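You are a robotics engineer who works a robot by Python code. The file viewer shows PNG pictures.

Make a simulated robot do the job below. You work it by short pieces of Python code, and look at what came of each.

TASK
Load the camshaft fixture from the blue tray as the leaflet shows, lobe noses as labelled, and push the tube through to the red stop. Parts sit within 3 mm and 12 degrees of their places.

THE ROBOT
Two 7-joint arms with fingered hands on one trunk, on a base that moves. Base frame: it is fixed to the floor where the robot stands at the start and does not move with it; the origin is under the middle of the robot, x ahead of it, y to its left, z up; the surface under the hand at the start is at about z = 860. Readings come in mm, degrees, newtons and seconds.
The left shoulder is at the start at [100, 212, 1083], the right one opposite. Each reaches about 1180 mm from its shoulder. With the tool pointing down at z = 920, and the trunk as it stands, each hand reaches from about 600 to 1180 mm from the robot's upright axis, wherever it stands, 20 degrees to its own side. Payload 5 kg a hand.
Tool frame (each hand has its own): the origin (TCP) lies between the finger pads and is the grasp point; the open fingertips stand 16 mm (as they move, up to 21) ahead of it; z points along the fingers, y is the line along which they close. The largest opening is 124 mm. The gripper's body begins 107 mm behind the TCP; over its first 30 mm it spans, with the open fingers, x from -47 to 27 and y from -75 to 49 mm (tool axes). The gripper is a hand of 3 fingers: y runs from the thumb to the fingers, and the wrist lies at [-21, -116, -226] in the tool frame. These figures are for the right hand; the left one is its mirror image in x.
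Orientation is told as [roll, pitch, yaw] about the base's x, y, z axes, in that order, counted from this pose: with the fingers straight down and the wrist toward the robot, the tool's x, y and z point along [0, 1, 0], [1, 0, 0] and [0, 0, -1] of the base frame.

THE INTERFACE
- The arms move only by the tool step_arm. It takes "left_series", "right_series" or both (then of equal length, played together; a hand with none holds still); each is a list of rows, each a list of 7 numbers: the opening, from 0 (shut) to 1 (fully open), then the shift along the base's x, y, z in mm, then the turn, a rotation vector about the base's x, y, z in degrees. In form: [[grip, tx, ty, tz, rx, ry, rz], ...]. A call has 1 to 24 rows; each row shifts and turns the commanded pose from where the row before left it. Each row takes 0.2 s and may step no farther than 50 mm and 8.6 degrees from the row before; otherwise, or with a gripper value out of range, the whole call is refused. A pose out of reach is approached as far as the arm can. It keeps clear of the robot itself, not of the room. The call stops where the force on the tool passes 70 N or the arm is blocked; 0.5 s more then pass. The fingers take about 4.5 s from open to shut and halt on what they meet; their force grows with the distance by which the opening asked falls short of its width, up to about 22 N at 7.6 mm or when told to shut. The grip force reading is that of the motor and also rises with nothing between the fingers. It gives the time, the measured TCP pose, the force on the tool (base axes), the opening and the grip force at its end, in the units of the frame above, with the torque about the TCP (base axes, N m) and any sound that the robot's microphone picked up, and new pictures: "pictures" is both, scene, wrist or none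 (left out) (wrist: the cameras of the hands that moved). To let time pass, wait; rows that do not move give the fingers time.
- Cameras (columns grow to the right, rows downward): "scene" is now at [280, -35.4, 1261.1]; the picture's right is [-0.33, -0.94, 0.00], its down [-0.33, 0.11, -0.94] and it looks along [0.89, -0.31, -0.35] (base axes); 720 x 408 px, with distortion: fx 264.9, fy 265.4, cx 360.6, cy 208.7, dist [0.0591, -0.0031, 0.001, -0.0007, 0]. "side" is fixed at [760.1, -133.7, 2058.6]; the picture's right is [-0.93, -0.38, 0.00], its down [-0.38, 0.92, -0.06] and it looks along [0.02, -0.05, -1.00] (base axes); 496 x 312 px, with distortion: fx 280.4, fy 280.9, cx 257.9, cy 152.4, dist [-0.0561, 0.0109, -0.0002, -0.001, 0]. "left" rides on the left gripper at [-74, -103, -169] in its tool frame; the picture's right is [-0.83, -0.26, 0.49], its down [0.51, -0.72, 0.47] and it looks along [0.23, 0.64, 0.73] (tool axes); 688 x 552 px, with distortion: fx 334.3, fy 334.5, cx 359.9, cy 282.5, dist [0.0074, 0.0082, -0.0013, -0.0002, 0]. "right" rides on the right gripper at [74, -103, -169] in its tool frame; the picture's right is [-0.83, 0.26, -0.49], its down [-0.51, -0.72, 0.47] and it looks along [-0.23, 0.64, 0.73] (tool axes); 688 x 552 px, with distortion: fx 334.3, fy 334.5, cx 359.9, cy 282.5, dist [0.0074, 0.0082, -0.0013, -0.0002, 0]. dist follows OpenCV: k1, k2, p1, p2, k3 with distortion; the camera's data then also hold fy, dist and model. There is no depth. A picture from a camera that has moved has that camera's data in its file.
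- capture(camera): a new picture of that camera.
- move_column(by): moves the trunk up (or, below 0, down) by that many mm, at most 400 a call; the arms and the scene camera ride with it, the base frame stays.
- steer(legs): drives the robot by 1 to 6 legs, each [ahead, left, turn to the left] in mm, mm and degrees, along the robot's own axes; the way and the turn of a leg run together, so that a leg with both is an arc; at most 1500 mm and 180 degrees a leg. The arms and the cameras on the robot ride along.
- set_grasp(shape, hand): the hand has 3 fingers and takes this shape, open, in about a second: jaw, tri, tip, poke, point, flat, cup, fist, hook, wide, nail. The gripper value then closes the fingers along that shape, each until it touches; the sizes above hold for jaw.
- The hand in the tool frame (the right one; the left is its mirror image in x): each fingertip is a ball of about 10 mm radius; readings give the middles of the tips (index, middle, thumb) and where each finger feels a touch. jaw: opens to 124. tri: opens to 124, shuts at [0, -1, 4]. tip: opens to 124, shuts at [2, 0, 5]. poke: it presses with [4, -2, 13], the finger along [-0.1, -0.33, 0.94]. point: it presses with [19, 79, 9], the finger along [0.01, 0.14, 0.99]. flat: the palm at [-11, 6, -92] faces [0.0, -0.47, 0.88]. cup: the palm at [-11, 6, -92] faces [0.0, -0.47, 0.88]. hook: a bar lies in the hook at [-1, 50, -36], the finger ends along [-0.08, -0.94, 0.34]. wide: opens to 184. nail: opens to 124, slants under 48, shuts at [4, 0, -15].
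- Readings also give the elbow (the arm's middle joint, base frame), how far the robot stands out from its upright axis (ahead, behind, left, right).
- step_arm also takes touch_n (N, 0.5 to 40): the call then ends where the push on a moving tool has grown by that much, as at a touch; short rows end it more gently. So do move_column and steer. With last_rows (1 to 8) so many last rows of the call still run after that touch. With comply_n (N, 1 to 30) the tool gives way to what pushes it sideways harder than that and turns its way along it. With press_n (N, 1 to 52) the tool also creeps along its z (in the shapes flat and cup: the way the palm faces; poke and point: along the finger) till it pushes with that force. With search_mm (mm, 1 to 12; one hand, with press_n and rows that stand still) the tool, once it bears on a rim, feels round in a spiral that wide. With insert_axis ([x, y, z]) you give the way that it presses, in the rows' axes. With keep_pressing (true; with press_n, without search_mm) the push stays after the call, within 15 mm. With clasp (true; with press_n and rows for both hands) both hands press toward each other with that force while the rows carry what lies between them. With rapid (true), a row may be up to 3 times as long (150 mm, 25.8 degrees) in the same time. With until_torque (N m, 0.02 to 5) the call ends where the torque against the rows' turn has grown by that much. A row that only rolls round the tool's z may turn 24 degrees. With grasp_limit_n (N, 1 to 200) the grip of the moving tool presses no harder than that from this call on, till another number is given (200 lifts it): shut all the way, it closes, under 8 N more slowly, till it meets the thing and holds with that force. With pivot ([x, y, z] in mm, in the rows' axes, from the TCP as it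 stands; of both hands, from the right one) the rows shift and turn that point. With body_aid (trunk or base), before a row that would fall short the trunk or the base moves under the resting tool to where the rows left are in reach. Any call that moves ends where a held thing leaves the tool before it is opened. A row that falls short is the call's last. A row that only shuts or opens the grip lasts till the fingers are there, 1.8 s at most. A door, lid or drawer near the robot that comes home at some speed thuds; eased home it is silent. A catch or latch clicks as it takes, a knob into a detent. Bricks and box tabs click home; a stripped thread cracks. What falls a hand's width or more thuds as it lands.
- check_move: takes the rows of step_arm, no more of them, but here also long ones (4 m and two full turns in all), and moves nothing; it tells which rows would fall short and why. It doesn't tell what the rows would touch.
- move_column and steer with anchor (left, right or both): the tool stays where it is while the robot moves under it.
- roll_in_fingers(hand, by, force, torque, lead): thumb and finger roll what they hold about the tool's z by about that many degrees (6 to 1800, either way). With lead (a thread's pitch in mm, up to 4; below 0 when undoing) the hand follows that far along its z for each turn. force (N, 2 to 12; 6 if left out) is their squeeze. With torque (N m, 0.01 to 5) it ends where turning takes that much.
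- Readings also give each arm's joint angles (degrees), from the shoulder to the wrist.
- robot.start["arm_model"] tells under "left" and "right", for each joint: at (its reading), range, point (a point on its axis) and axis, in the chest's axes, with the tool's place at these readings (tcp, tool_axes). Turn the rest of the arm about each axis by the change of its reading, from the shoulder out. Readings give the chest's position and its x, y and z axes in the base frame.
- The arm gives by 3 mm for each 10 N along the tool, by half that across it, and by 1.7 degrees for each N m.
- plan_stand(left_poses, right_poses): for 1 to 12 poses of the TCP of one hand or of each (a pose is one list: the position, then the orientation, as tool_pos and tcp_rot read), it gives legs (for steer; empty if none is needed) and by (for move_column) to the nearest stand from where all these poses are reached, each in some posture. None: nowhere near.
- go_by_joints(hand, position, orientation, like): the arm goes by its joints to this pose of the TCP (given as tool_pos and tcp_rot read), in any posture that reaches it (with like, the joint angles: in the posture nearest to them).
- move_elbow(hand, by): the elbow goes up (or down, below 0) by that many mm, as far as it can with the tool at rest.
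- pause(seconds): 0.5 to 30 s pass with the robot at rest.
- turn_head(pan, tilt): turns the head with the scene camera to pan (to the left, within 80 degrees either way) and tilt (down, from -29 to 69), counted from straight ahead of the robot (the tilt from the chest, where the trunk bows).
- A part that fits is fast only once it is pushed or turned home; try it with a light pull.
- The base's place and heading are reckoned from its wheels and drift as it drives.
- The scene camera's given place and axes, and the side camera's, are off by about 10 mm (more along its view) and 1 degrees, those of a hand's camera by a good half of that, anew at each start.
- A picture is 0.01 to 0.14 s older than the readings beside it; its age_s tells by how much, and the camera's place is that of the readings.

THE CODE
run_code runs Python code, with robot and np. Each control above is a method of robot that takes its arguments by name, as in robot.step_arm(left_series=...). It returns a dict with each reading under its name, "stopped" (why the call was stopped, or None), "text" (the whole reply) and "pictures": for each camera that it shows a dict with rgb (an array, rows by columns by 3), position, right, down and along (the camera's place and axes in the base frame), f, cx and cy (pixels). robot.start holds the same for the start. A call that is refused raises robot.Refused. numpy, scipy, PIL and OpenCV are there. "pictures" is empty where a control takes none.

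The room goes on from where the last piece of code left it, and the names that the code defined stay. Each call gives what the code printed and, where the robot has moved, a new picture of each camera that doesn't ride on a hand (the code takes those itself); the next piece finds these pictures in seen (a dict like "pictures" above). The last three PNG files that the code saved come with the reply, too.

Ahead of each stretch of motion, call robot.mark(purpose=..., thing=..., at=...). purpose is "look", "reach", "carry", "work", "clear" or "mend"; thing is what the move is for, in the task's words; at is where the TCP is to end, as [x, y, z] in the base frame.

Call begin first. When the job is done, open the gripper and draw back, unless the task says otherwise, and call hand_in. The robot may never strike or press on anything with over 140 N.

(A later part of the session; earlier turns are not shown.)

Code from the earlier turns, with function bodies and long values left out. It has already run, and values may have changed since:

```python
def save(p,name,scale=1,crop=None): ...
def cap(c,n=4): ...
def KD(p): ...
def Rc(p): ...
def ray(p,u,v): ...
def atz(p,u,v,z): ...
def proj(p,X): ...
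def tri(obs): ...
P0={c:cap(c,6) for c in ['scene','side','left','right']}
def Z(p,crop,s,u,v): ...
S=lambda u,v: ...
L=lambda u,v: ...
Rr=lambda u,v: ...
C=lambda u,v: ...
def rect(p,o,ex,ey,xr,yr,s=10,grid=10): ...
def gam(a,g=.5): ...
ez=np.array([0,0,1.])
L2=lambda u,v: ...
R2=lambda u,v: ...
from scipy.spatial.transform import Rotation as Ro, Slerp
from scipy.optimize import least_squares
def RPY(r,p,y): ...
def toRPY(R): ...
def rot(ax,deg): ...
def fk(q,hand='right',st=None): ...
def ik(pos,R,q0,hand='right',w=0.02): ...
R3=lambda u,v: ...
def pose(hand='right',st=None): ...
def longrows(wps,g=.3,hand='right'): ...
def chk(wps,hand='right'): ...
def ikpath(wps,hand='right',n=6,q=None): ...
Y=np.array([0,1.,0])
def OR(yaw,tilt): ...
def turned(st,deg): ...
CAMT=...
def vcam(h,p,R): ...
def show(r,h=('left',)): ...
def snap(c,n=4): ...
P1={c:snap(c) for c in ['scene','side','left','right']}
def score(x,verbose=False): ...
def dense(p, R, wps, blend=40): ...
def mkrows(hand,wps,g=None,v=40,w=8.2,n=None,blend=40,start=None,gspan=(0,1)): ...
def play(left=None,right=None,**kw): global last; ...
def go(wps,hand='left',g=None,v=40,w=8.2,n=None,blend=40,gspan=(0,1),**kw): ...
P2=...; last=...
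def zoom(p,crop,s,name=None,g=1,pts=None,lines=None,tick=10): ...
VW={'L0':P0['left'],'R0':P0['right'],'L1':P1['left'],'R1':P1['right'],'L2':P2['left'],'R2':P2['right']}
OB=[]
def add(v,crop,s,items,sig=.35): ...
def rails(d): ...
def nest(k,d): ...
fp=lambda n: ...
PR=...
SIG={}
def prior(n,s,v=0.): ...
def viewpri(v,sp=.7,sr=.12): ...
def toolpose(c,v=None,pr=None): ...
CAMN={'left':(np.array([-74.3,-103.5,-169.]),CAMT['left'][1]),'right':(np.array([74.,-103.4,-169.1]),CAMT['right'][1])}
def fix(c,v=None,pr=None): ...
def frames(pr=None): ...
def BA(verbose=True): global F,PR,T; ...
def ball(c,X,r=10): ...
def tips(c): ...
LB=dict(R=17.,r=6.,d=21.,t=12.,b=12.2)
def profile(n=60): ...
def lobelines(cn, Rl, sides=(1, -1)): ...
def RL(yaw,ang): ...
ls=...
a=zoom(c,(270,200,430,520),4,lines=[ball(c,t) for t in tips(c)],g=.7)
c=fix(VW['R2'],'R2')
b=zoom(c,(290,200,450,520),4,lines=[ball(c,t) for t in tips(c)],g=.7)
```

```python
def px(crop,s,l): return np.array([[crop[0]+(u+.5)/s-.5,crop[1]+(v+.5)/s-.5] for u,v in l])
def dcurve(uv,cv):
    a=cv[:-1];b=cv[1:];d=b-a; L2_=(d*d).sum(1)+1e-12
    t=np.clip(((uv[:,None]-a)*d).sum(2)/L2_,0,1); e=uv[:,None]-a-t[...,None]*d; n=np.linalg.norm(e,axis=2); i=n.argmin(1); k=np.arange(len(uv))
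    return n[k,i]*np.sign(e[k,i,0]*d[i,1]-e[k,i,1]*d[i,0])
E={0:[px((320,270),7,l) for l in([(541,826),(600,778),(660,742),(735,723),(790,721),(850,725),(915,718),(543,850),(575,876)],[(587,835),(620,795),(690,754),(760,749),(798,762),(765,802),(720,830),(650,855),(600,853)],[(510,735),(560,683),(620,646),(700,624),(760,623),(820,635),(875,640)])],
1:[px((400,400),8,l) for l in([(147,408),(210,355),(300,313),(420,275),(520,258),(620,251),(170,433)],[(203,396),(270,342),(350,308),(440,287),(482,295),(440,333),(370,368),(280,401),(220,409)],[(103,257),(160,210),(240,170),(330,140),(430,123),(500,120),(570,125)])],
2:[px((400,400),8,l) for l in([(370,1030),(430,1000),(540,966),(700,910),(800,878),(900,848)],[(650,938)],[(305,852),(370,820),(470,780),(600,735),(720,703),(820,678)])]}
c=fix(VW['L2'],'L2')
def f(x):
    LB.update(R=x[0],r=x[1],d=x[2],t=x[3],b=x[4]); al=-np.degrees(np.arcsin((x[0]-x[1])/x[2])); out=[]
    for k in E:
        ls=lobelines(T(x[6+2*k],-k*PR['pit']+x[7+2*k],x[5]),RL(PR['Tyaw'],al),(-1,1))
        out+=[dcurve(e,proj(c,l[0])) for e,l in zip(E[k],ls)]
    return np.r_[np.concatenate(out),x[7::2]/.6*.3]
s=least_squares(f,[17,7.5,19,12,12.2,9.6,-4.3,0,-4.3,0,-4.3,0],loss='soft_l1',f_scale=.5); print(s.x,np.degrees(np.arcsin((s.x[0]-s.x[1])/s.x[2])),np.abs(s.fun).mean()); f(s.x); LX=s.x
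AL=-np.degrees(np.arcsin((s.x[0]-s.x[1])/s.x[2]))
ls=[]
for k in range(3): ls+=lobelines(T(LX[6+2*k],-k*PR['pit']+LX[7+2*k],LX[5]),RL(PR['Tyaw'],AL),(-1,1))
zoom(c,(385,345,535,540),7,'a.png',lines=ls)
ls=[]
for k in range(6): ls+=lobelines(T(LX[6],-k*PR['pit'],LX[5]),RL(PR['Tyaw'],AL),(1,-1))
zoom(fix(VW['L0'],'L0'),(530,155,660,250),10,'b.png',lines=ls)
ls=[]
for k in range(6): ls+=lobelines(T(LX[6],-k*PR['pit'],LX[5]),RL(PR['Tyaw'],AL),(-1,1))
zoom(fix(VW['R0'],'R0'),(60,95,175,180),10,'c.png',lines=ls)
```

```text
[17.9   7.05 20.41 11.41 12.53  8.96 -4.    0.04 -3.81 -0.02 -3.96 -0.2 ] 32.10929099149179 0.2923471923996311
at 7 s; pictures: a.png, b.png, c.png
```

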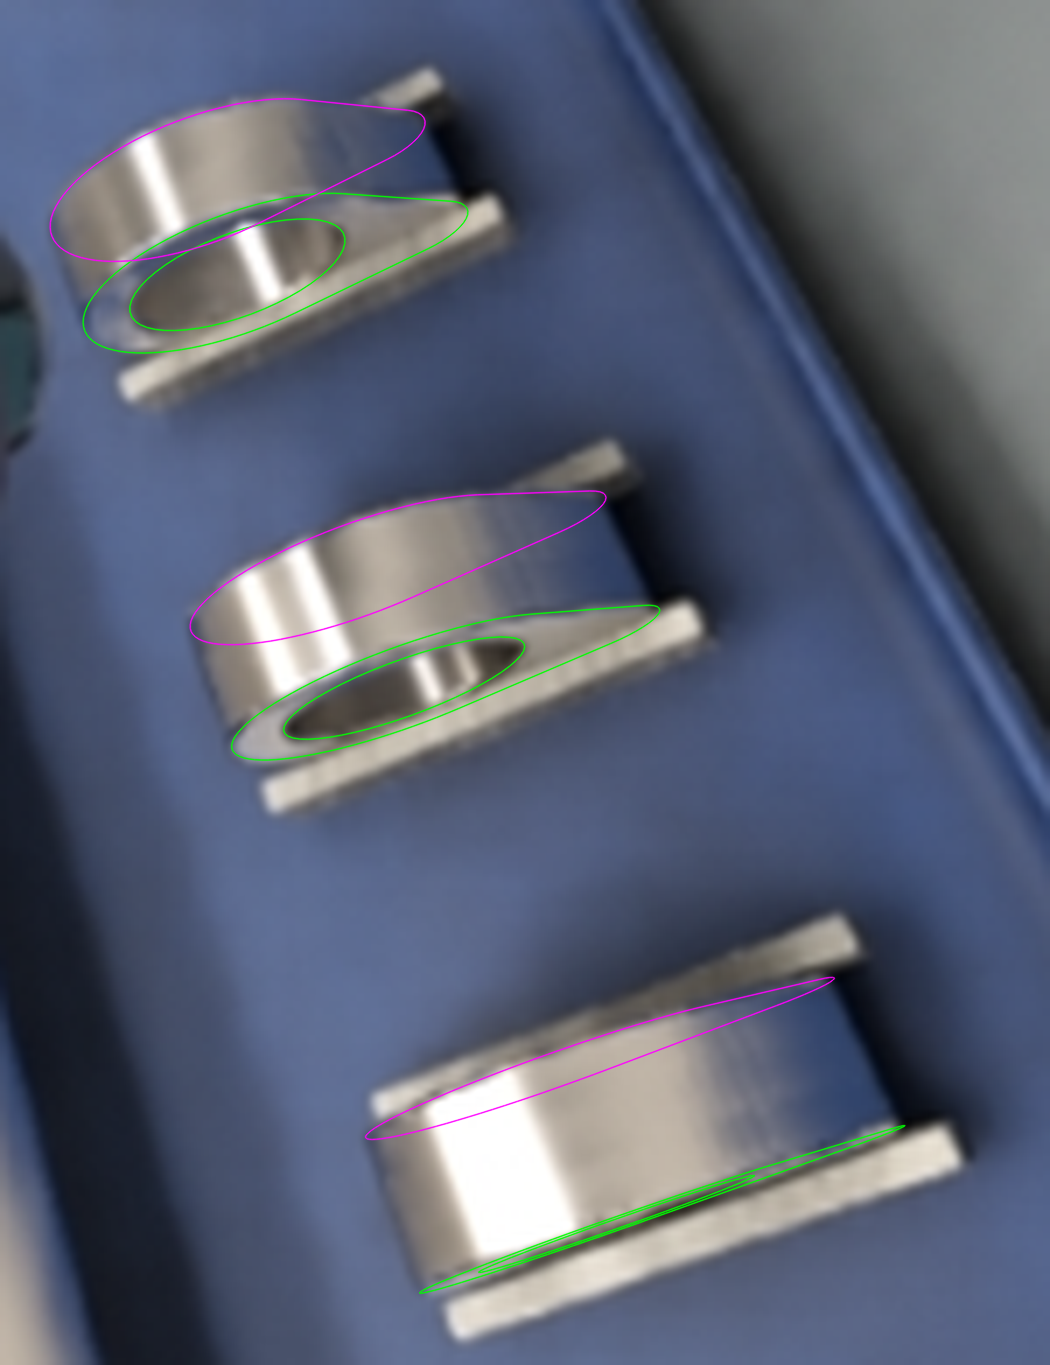

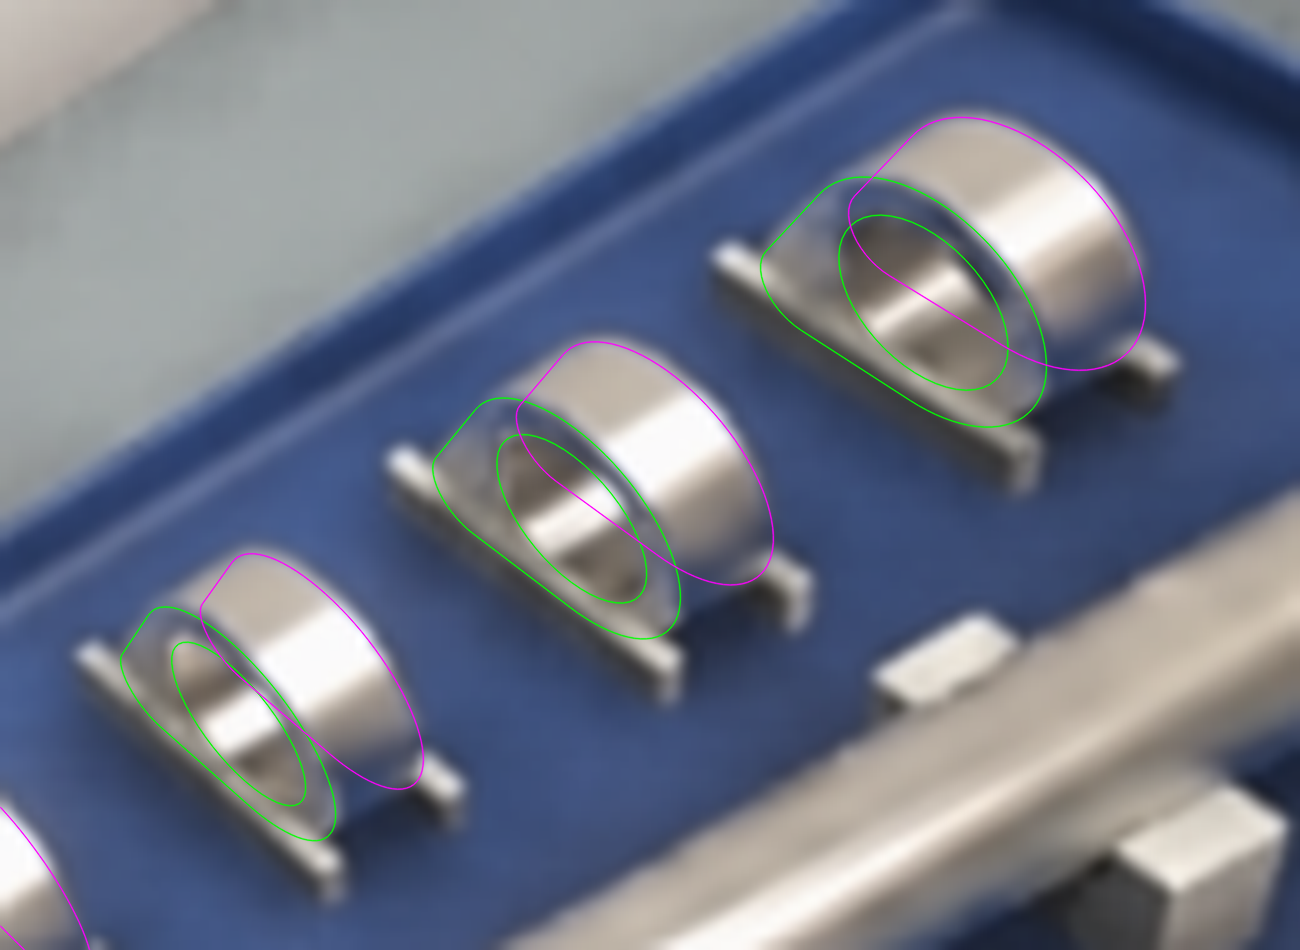

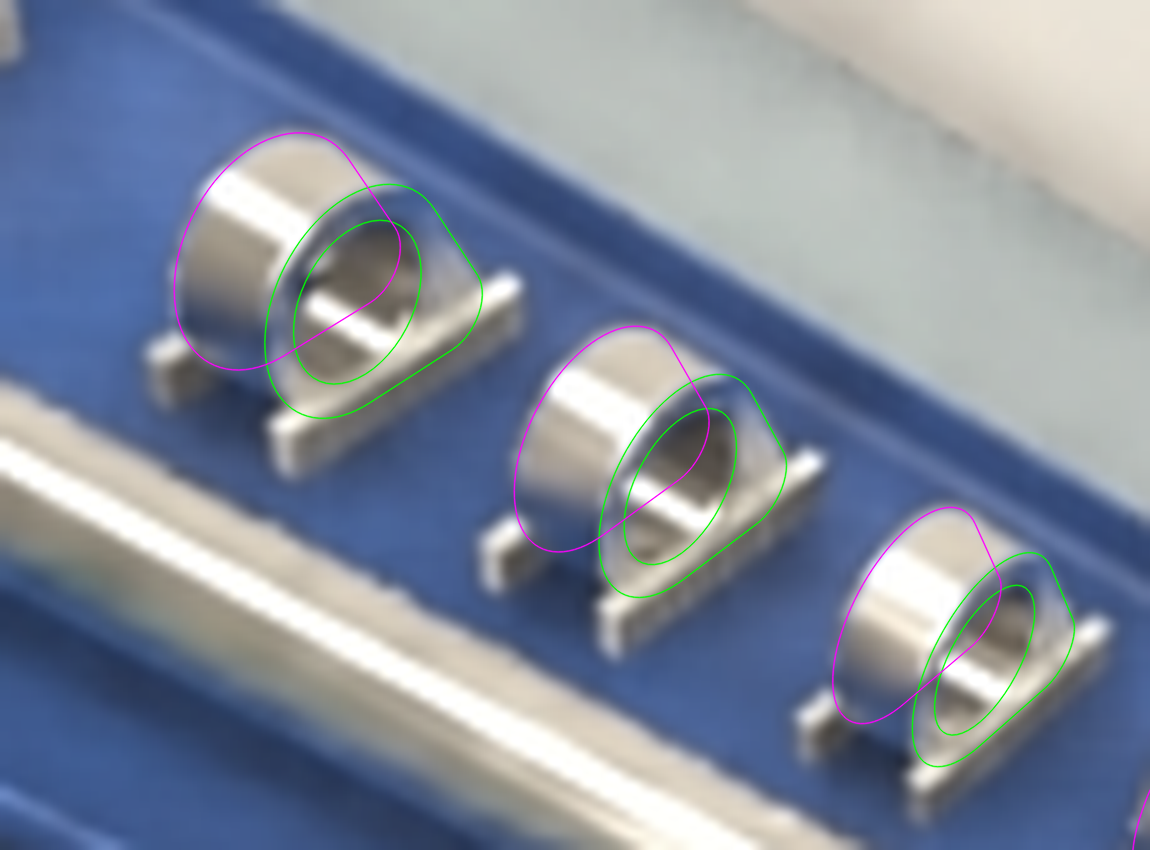

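```python
LB.update(R=17.6,r=7.,d=20.1,t=11.8,b=12.4); AL=-31.8
def Qof(v):
    v=np.array(v,float); v/=np.linalg.norm(v); ax=np.cross([0,1,0],v); return Ro.from_rotvec(ax/max(np.linalg.norm(ax),1e-9)*np.arcsin(np.linalg.norm(ax))).as_matrix()
Q=Qof([-2.6,34,1.4]); M0=np.array([-1.7,0,5.])
def PP(X,yaw,side,tilt,up=0):
    # pinch point X; part axis = y turned by yaw; side +90/-90; tilt about the part axis
    R=rot(ez,yaw)@rot(Y,tilt)@RPY(0,0,side)@Q.T
    return np.array(X,float)+[0,0,up]-R@M0,R
def lobeT(k): return T(-4,-k*PR['pit'],9.2)
X=T(-4+3.5,0.5,9.2+14.3)
robot.mark(purpose='reach',thing='first lobe in the blue tray',at=list(PP(X,PR['Tyaw'],90,0)[0]))
go([PP(X,PR['Tyaw'],90,0,20)],g=.185,v=20)
def traylines(c,ks,side):
    ls=[ball(c,t,r) for t,r in zip(tips(c)[::2],(10,12))]
    for k in ks: ls+=lobelines(lobeT(k),RL(PR['Tyaw'],AL),(side,-side))
    for k in range(6):
        for s in(1,-1): ls.append((np.array([T(a*PR['Lr'],-k*PR['pit']+s*PR['wr']+b*1.5,0) for a,b in((1,1),(1,-1),(-1,-1),(-1,1),(1,1))]),(255,0,0)))
    return ls
VW['L3']=snap('left'); viewpri('L3'); c=fix(VW['L3'])
zoom(c,(330,300,530,490),7,'a.png',lines=traylines(c,range(3),-1))
zoom(c,(330,300,530,490),7,'b.png')
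save(c,'c.png',1.5)
```

```text
t 8.2 stopped None base [0.6, -0.1, -20.4]
left [928.3, 142.2, 921.4] [0.0, -2.7, 96.8] F [-0.2, 0.3, 0.4] T [0.04, 0.02, -0.01] open 21.2 gf 0.0 tips [[-1.7, 20.6, 5.9], [13.2, -4.1, -57.3], [0.0, -21.7, 3.9]] q [147.0, 42.6, -117.8, 75.9, 84.7, -113.5, 142.2] elbow [606.4, 322.9, 1196.4]
{"left joints allow a turn about the tool's z of": [290.0, -40.0]}
at 8 s; pictures: scene, side, a.png, b.png, c.png
```

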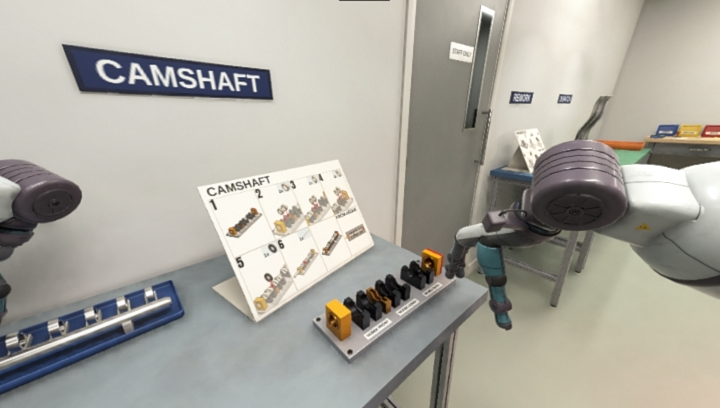

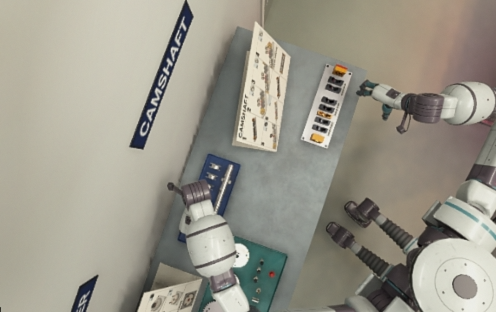

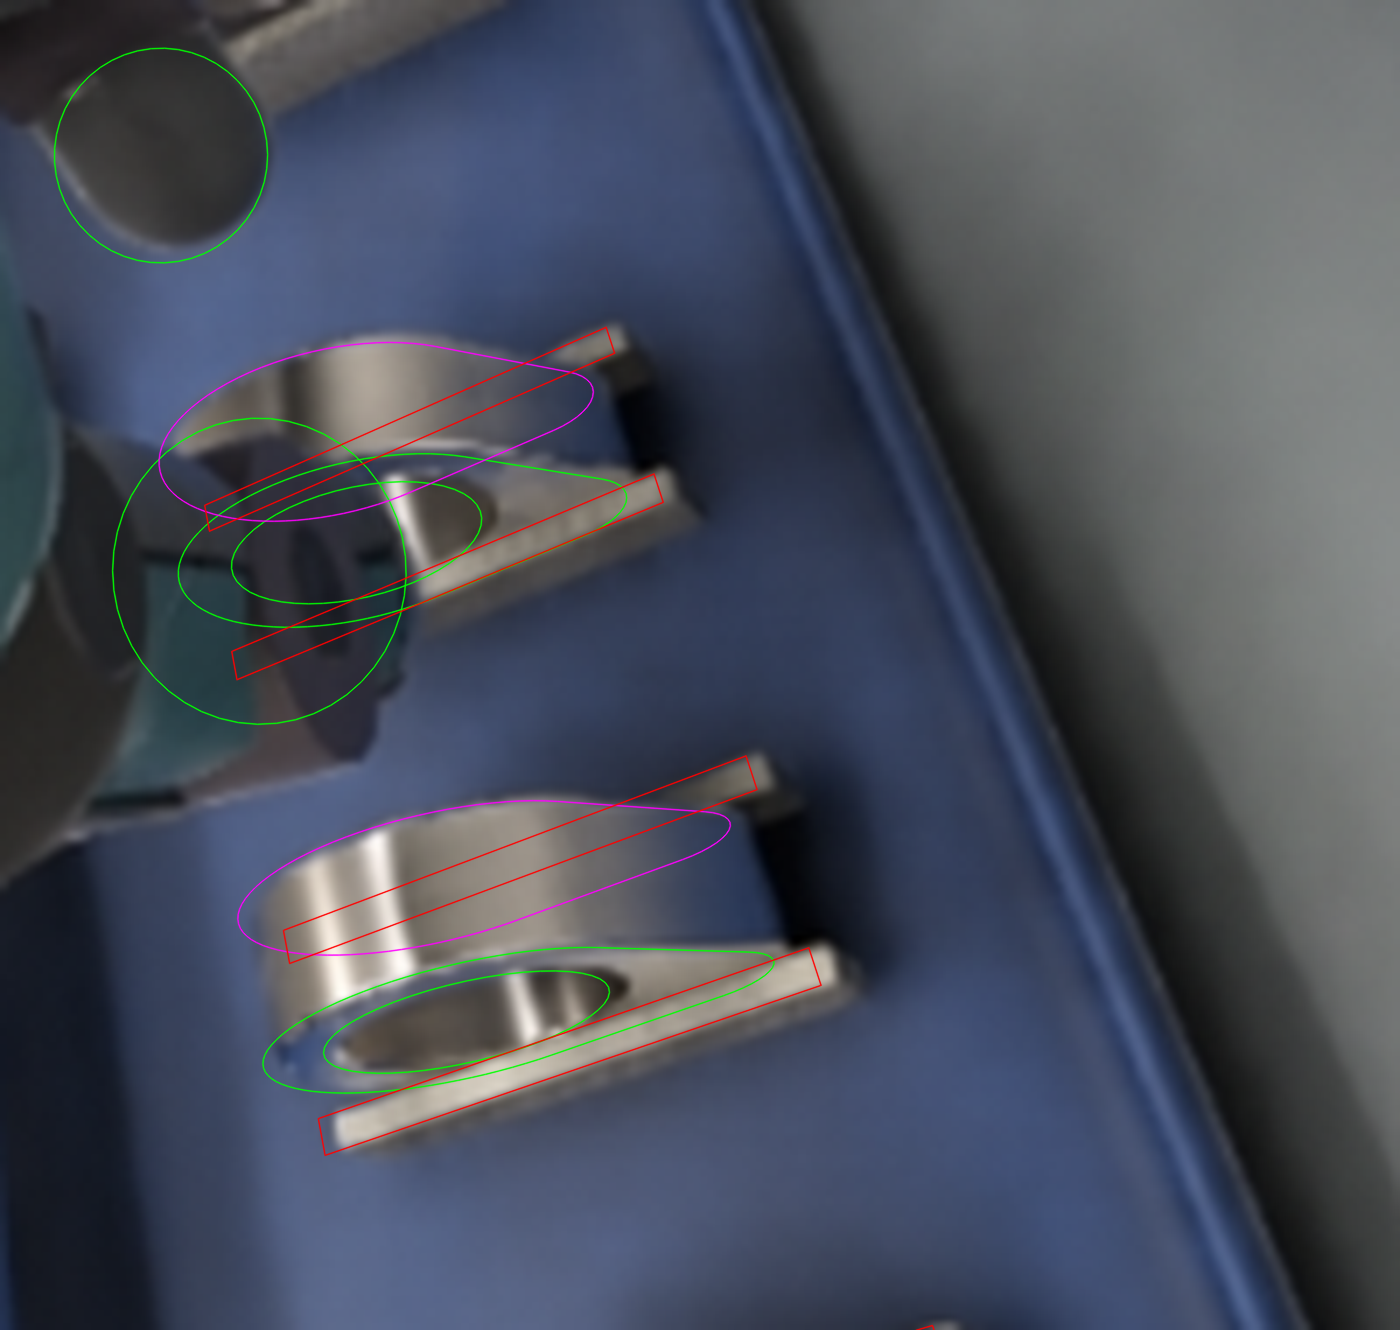

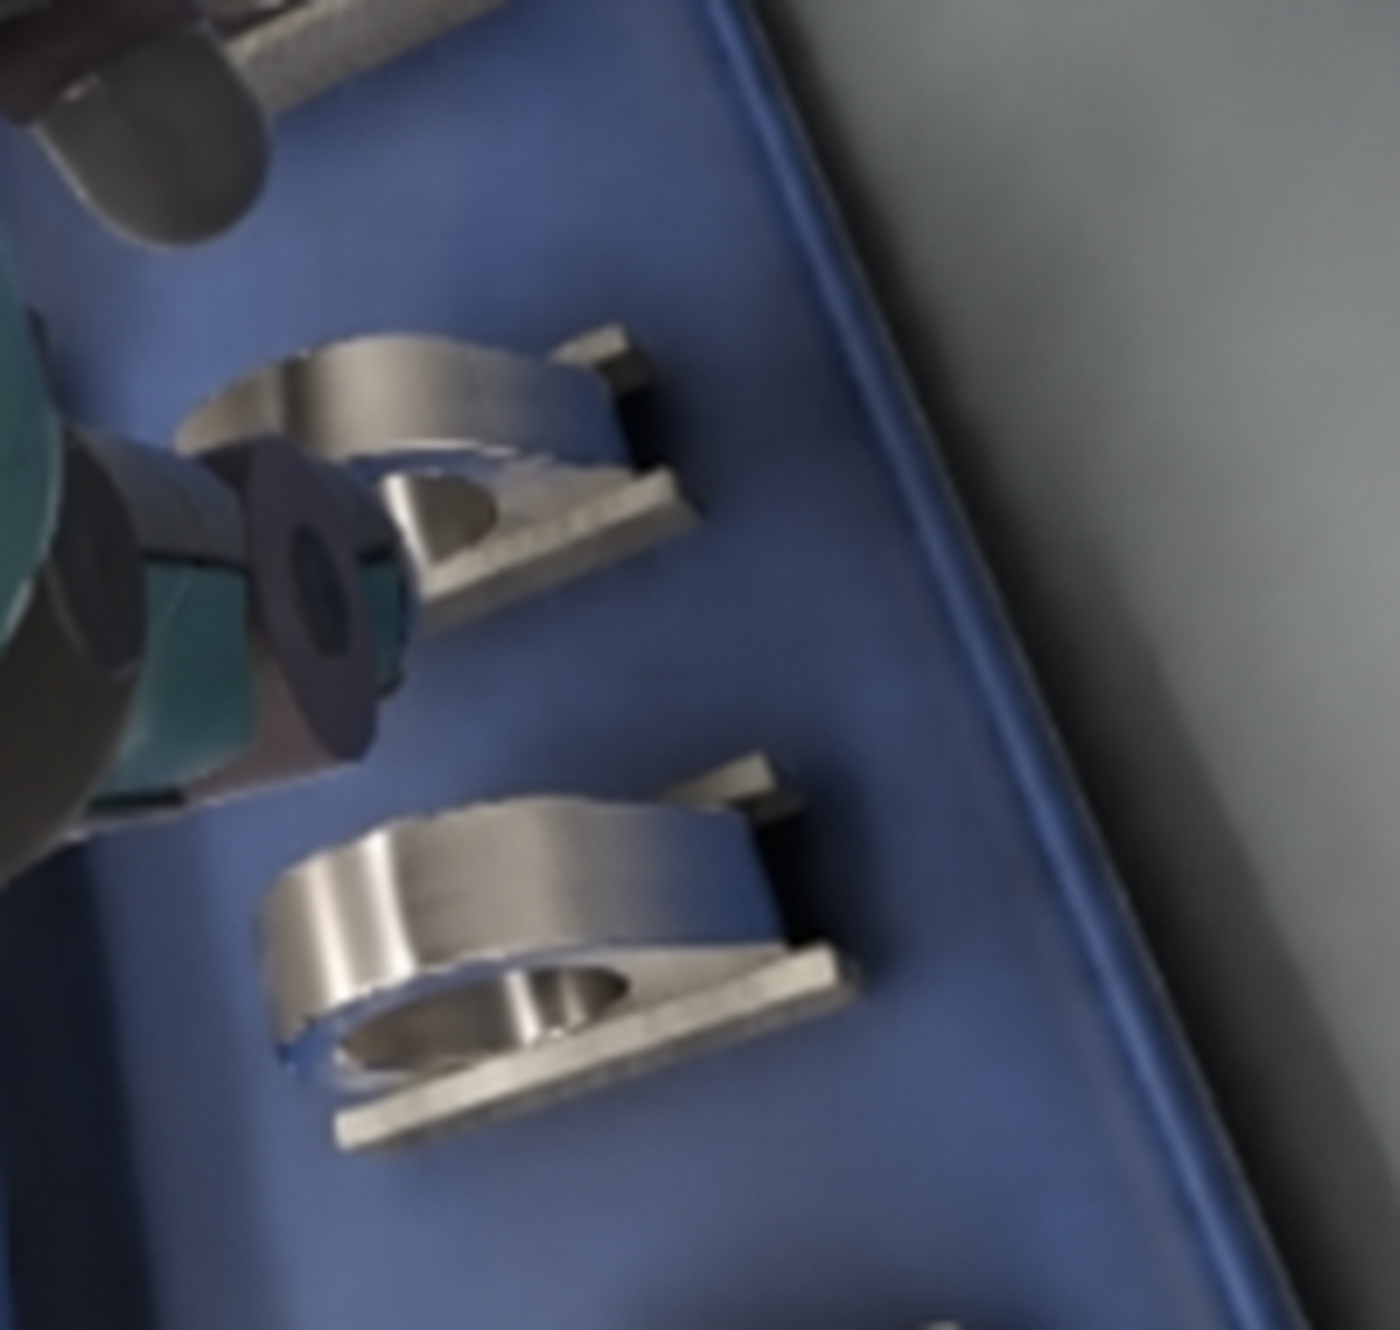

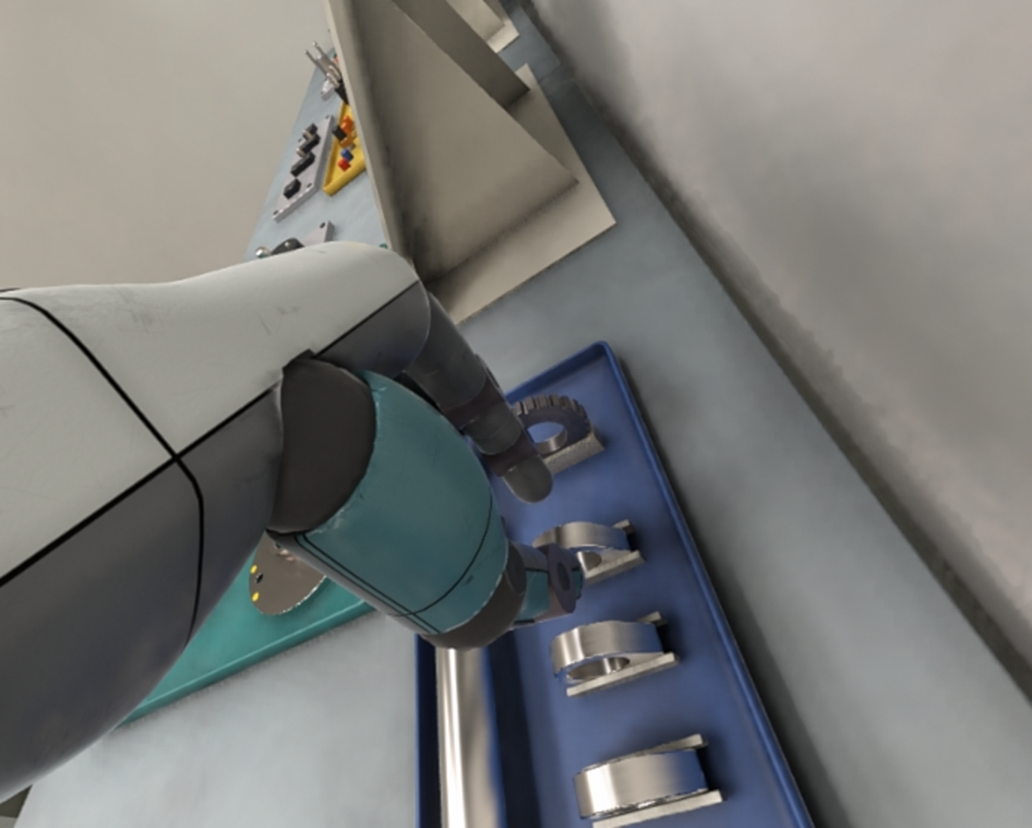

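```python
OB[:]=[o for o in OB if not(o[0]=='R0' and 'pcx' in o[2])]
add('L3',(330,300),7,rails({'0+f':(624,336),'0-f':(671,480),'1+f':(768,768),'1-f':(833,961),'1-n':(338,1131)}))
add('L3',(0,0),1.5,rails({'2+f':(704,740),'2-f':(720,796)}),.7)
add('L3',(330,300),7,[('TOOL(-2.0,20.6,5.8)',(166,143))],.9)
add('L0',(270,200),4,[('TOOL(-8.8,71.5,4.0)',(293,245)),('TOOL(16.1,71.2,5.2)',(190,314))],1.)
add('R2',(290,200),4,[('TOOL(9.1,71.3,4.1)',(369,263)),('TOOL(-16.1,71.4,5.3)',(469,335))],1.)
BA()
```

```text
cost 94.10961316013424 493
Tx 928.44±0.7, Ty 143.41±1.0, Tz 872.13±1.5, Tyaw 2.40±0.2, Lr 23.93±0.1, pit 43.96±0.1, wr 8.12±0.1, Fx 585.64±1.3, Fy -386.37±1.1, Fz 874.22±2.4, Fyaw 2.41±0.2, A 30.77±0.1, w 6.34±0.1, W 8.85±0.1, H 32.93±0.2, Hc 28.14±0.3, ab 17.76±0.2, af 20.99±0.2, ad 17.49±0.2, c1 11.32±0.3, c2 5.31±0.8, Hl 17.74±0.8, b2 -33.72±0.2, bg -62.09±0.3, b3 -90.51±0.4, b4 -124.39±0.5, b5 -180.99±0.8, b6 -215.09±1.0, G 23.63±0.1, g1 56.42±0.3, g2 32.13±0.2, Hg 52.51±0.3, Ha 31.39±0.3, Wg 6.83±0.1, wg 4.25±0.1, Hn 26.28±0.3, ag 24.05±0.2, be -247.51±1.2, ha 50.95±0.4, hl 57.98±0.4, hr -272.66±1.4, pax 800.03±1.8, pay -307.72±1.0, paz 971.99±2.3, pbx 764.77±1.6, pby -279.35±1.0, pbz 924.26±2.4, pcx 828.02±2.0, pcy -340.16±1.2, pcz 1005.74±2.2, pdx 817.33±1.7, pdy -234.75±0.9, pdz 1030.03±2.0, left0 4.66±0.9, left1 1.77±1.4, left2 5.53±1.0, left3 0.30±0.2, left4 0.09±0.2, left5 -0.00±0.2, right0 0.41±1.3, right1 1.20±1.4, right2 5.00±1.5, right3 -0.08±0.2, right4 -0.16±0.1, right5 0.00±0.1, base0 1.71±1.6, base1 -0.86±1.9, base2 -0.51±0.1
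L0 [-0.03 -0.03  0.2  -0.02  0.01 -0.05]
R0 [ 0.07  0.01  0.08  0.01 -0.03  0.03]
L1 [ 0.88 -0.08  0.68  0.   -0.01  0.01]
R1 [ 0.86 -1.13  0.03  0.08 -0.01  0.04]
L2 [ 0.53 -0.09 -0.14  0.   -0.01  0.06]
R2 [-0.21  0.22 -0.15 -0.09  0.04 -0.08]
L3 [-0.78  0.13 -0.13 -0.01  0.02 -0.03]
('R0', 'T(-1*Lr,-5*pit+-1*wr,0)', array([0.3 , 1.14]))
('R2', 'F(-af,0+(w),H)', array([-1.28, -0.64]))
('R2', 'F(-ad,b3+(-w),H)', array([-1.32, -0.28]))
('R2', 'F(-A,b3+(w),H)', array([ 0.31, -1.1 ]))
('L3', 'T(1*Lr,-2*pit++1*wr,0)', array([-2.14, -1.18]))
at 8 s; pictures: none, as the robot has not moved
```

```python
def gofrom(st,wps,hand='left',g=None,v=40,w=8.2,n=None,blend=40,gspan=(0,1),**kw):
    return play(**{hand:mkrows(hand,wps,g,v,w,n,blend,start=st,gspan=gspan)},**kw)
def grip(g,n=1,hand='left',**kw): return play(**{hand:[[g,0,0,0,0,0,0]]*n},**kw)
c=fix(VW['L3'],'L3')
X=T(-4+3.5,0.3,9.2+14.2)
gofrom((c['tp'],c['tR']),[PP(X,PR['Tyaw'],90,0)],v=10,touch_n=5)
grip(0,2,grasp_limit_n=12); print(last['text'])
VW['L4']=snap('left'); viewpri('L4'); c=fix(VW['L4'])
zoom(c,(320,290,480,450),8,'a.png',lines=traylines(c,range(3),-1),g=.7)
zoom(c,(320,290,480,450),8,'b.png',g=.7)
```

```text
t 9.7 stopped None base [0.5, -0.2, -20.4]
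left [925.2, 142.7, 899.1] [0.0, -2.7, 96.7] F [0.5, 0.1, 0.7] T [0.02, 0.01, 0.01] open 21.2 gf 0.1 tips [[-1.7, 20.6, 5.9], [13.2, -4.1, -57.3], [0.0, -21.7, 3.9]] q [145.4, 42.9, -117.5, 76.6, 84.2, -112.5, 143.3] elbow [605.7, 321.0, 1187.8]
{"left joints allow a turn about the tool's z of": [290.0, -40.0]}
t 11.4 stopped None base [0.6, -0.2, -20.4]
left [925.4, 142.6, 898.8] [0.0, -2.7, 96.8] F [-0.5, 0.0, -0.1] T [0.02, 0.02, 0.05] open 6.1 gf 12.3 tips [[-4.2, 11.2, 6.6], [13.0, -3.9, -67.2], [-0.9, -14.7, 2.5]] q [145.4, 42.9, -117.5, 76.5, 84.2, -112.5, 143.4] elbow [605.7, 321.0, 1187.8]
{'left_mean force': [0.13, 0.41, 0.14], 'left_touch': [[-3.9, 4.6, 3.1], None, [-0.5, -6.4, 1.9]], 'right_mean force': [-0.05, 0.13, -0.11], "left joints allow a turn about the tool's z of": [290.0, -40.0]}
clock: 11.4
left_tool_pos: [925.4, 142.6, 898.8]
left_tcp_rot: [0.0, -2.7, 96.8]
left_wrist_force: [-0.5, 0.0, -0.1]
left_mean force: [0.13, 0.41, 0.14]
left_ft_torque: [0.02, 0.02, 0.05]
left_opening: 6.1
left_grasp_force: 12.3
left_shape: tip
left_fingertips: [[-4.2, 11.2, 6.6], [13.0, -3.9, -67.2], [-0.9, -14.7, 2.5]]
left_touch: [[-3.9, 4.6, 3.1], -, [-0.5, -6.4, 1.9]]
left_joint angles: [145.4, 42.9, -117.5, 76.5, 84.2, -112.5, 143.4]
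left_elbow: [605.7, 321.0, 1187.8]
right_tool_pos: [432.3, -545.3, 955.8]
right_tcp_rot: [0.0, 3.0, -26.7]
right_wrist_force: [0.2, -0.5, -1.2]
right_mean force: [-0.05, 0.13, -0.11]
right_ft_torque: [-0.03, 0.0, 0.02]
right_opening: 123.7
right_grasp_force: 0.0
right_shape: jaw
right_fingertips: [[9.2, 71.3, 4.2], [-16.1, 71.1, 5.6], [0.1, -72.2, 1.8]]
right_joint angles: [106.9, 82.2, -53.4, 133.2, -108.2, 85.2, -124.6]
right_elbow: [-56.0, -707.4, 1073.4]
left joints allow a turn about the tool's z of: [290.0, -40.0]
trunk travel left (down, up): [-272.0, 292.0]
robot x, y, heading: [0.6, -0.2, -20.4]
stands out: [961.0, 298.0, 606.0, 767.0]
chest position: [78.2, -29.5, 1094.4]
chest axes: [[0.755, -0.2805, -0.5927], [0.3483, 0.9374, -0.0001], [0.5556, -0.2064, 0.8054]]
head pan, tilt: [-19.3, 20.2]
at 11 s; pictures: scene, side, a.png, b.png
```

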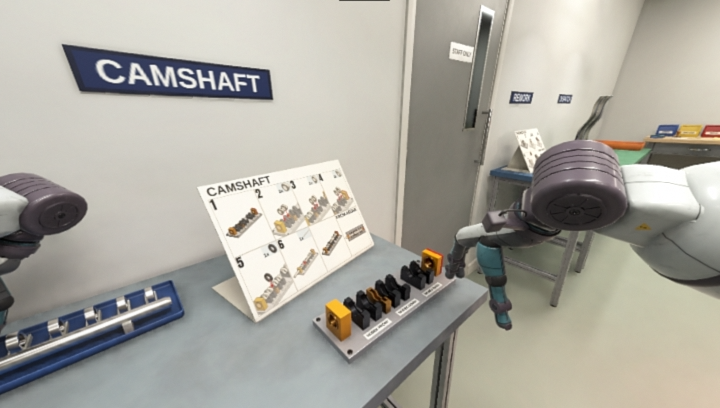

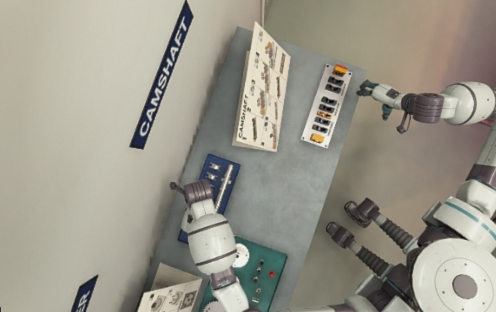

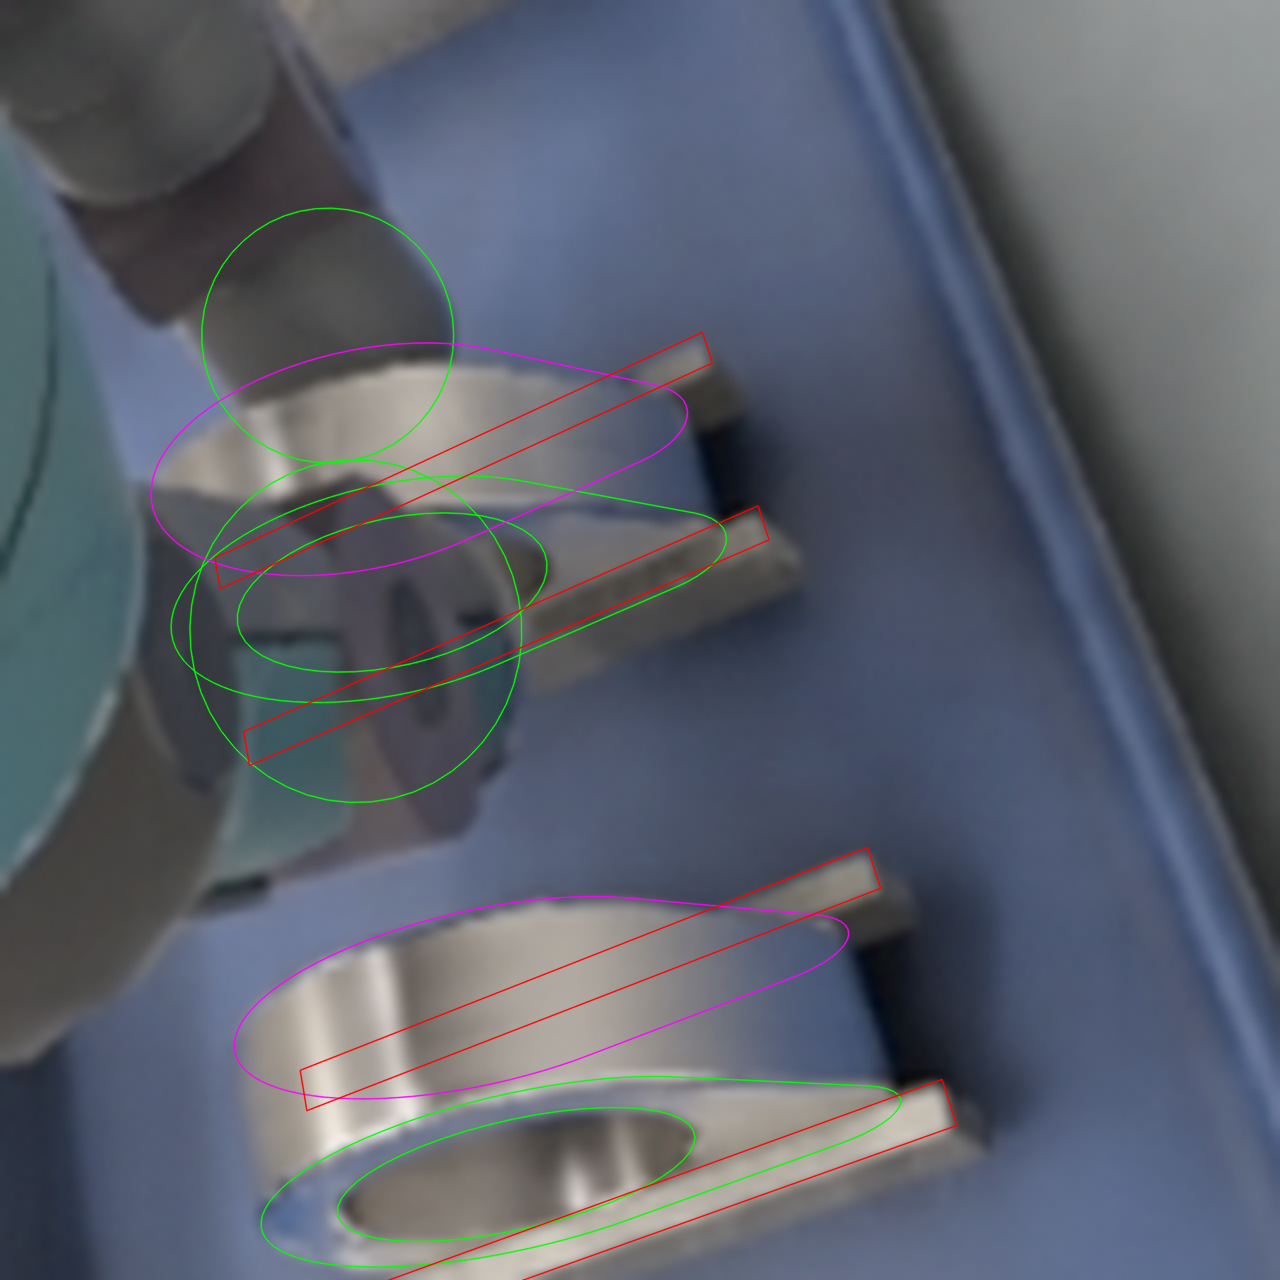

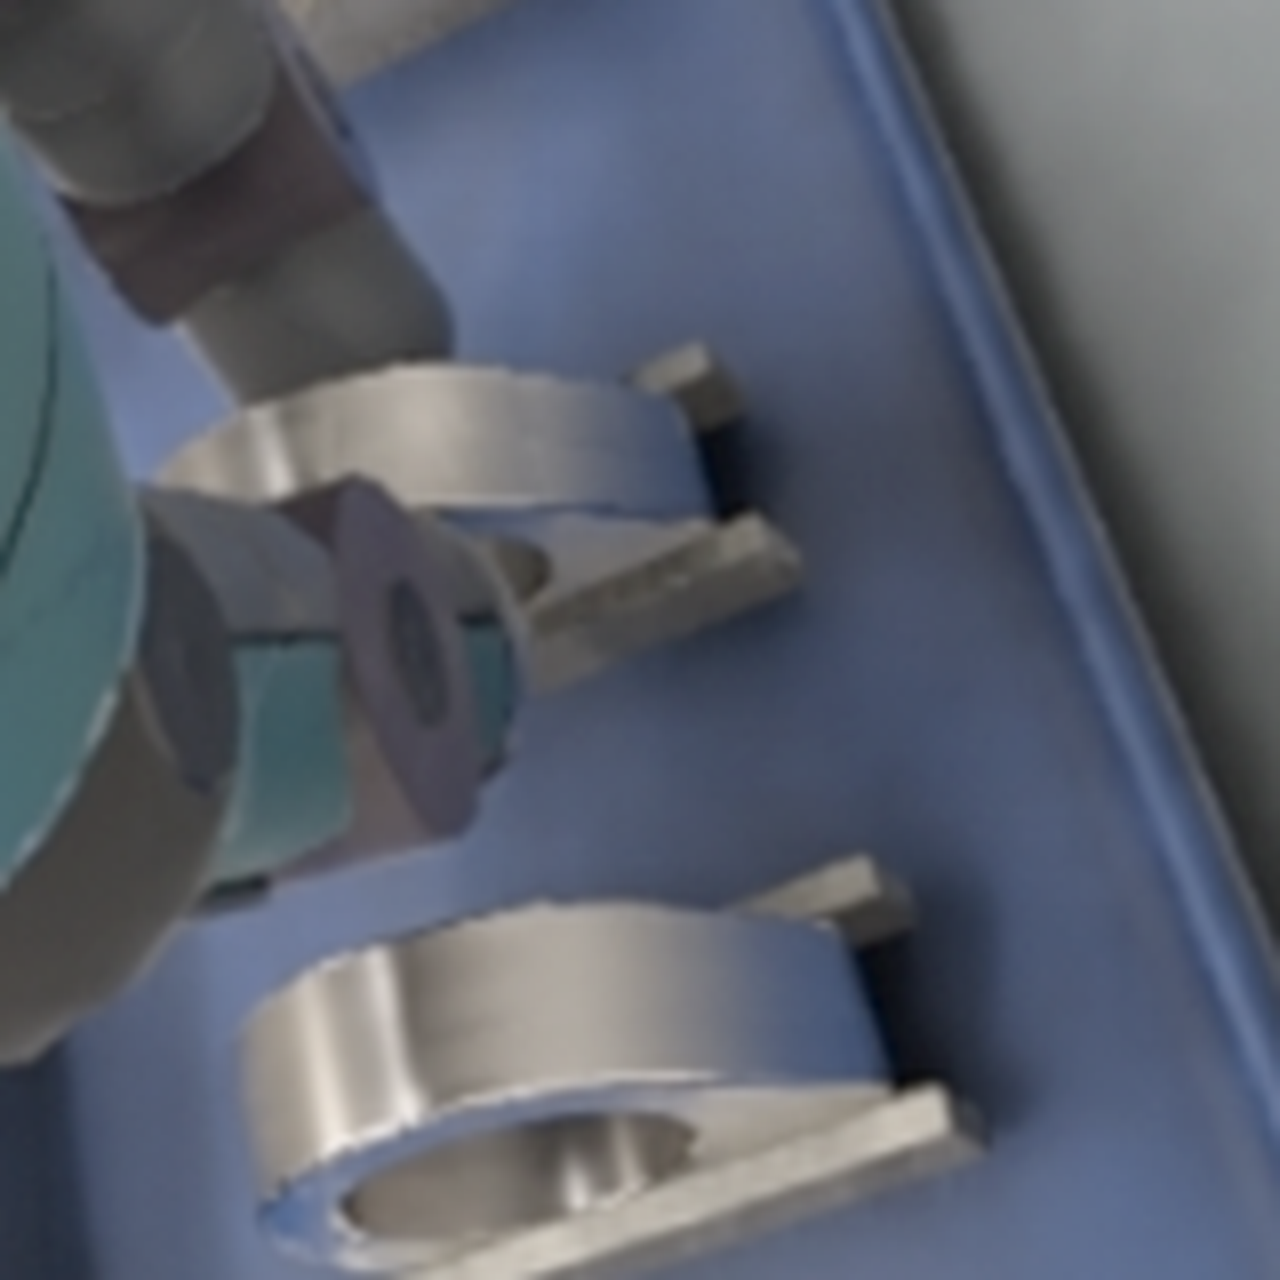

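```python
robot.mark(purpose='carry',thing='first lobe, to be turned nose front',at=[630,-190,900])
p,R=pose('left')
go([(p+[0,0,45],R)],v=14); print(last['left_touch'])
VW['L5']=snap('left'); viewpri('L5'); c=fix(VW['L5']); c4=fix(VW['L4'])
HL=(c4['tR'].T@(lobeT(0)-c4['tp']),c4['tR'].T@RL(PR['Tyaw'],AL))
def held(c,side=-1): return lobelines(c['tp']+c['tR']@HL[0],c['tR']@HL[1],(side,-side))
zoom(c,(320,290,480,450),8,'a.png',lines=traylines(c,range(1,3),-1)+held(c),g=.7)
zoom(c,(325,310,425,400),13,'b.png',g=.7)
```

```text
t 13.1 stopped None base [0.6, -0.2, -20.4]
left [926.6, 141.8, 947.5] [0.0, -2.7, 96.7] F [0.3, -0.2, -0.8] T [-0.01, 0.04, -0.04] open 1.6 gf 11.9 tips [[-3.4, 3.5, 3.9], [13.1, -2.3, -71.2], [-0.9, -11.3, 2.2]] q [148.5, 42.6, -117.1, 75.7, 84.9, -115.2, 141.3] elbow [601.5, 321.2, 1210.2]
{'left_touch': [[-3.4, 4.8, -13.0], None, [-1.6, -5.0, -2.7]], "left joints allow a turn about the tool's z of": [280.0, -50.0]}
[[-3.4, 4.8, -13.0], None, [-1.6, -5.0, -2.7]]
at 13 s; pictures: scene, side, a.png, b.png
```

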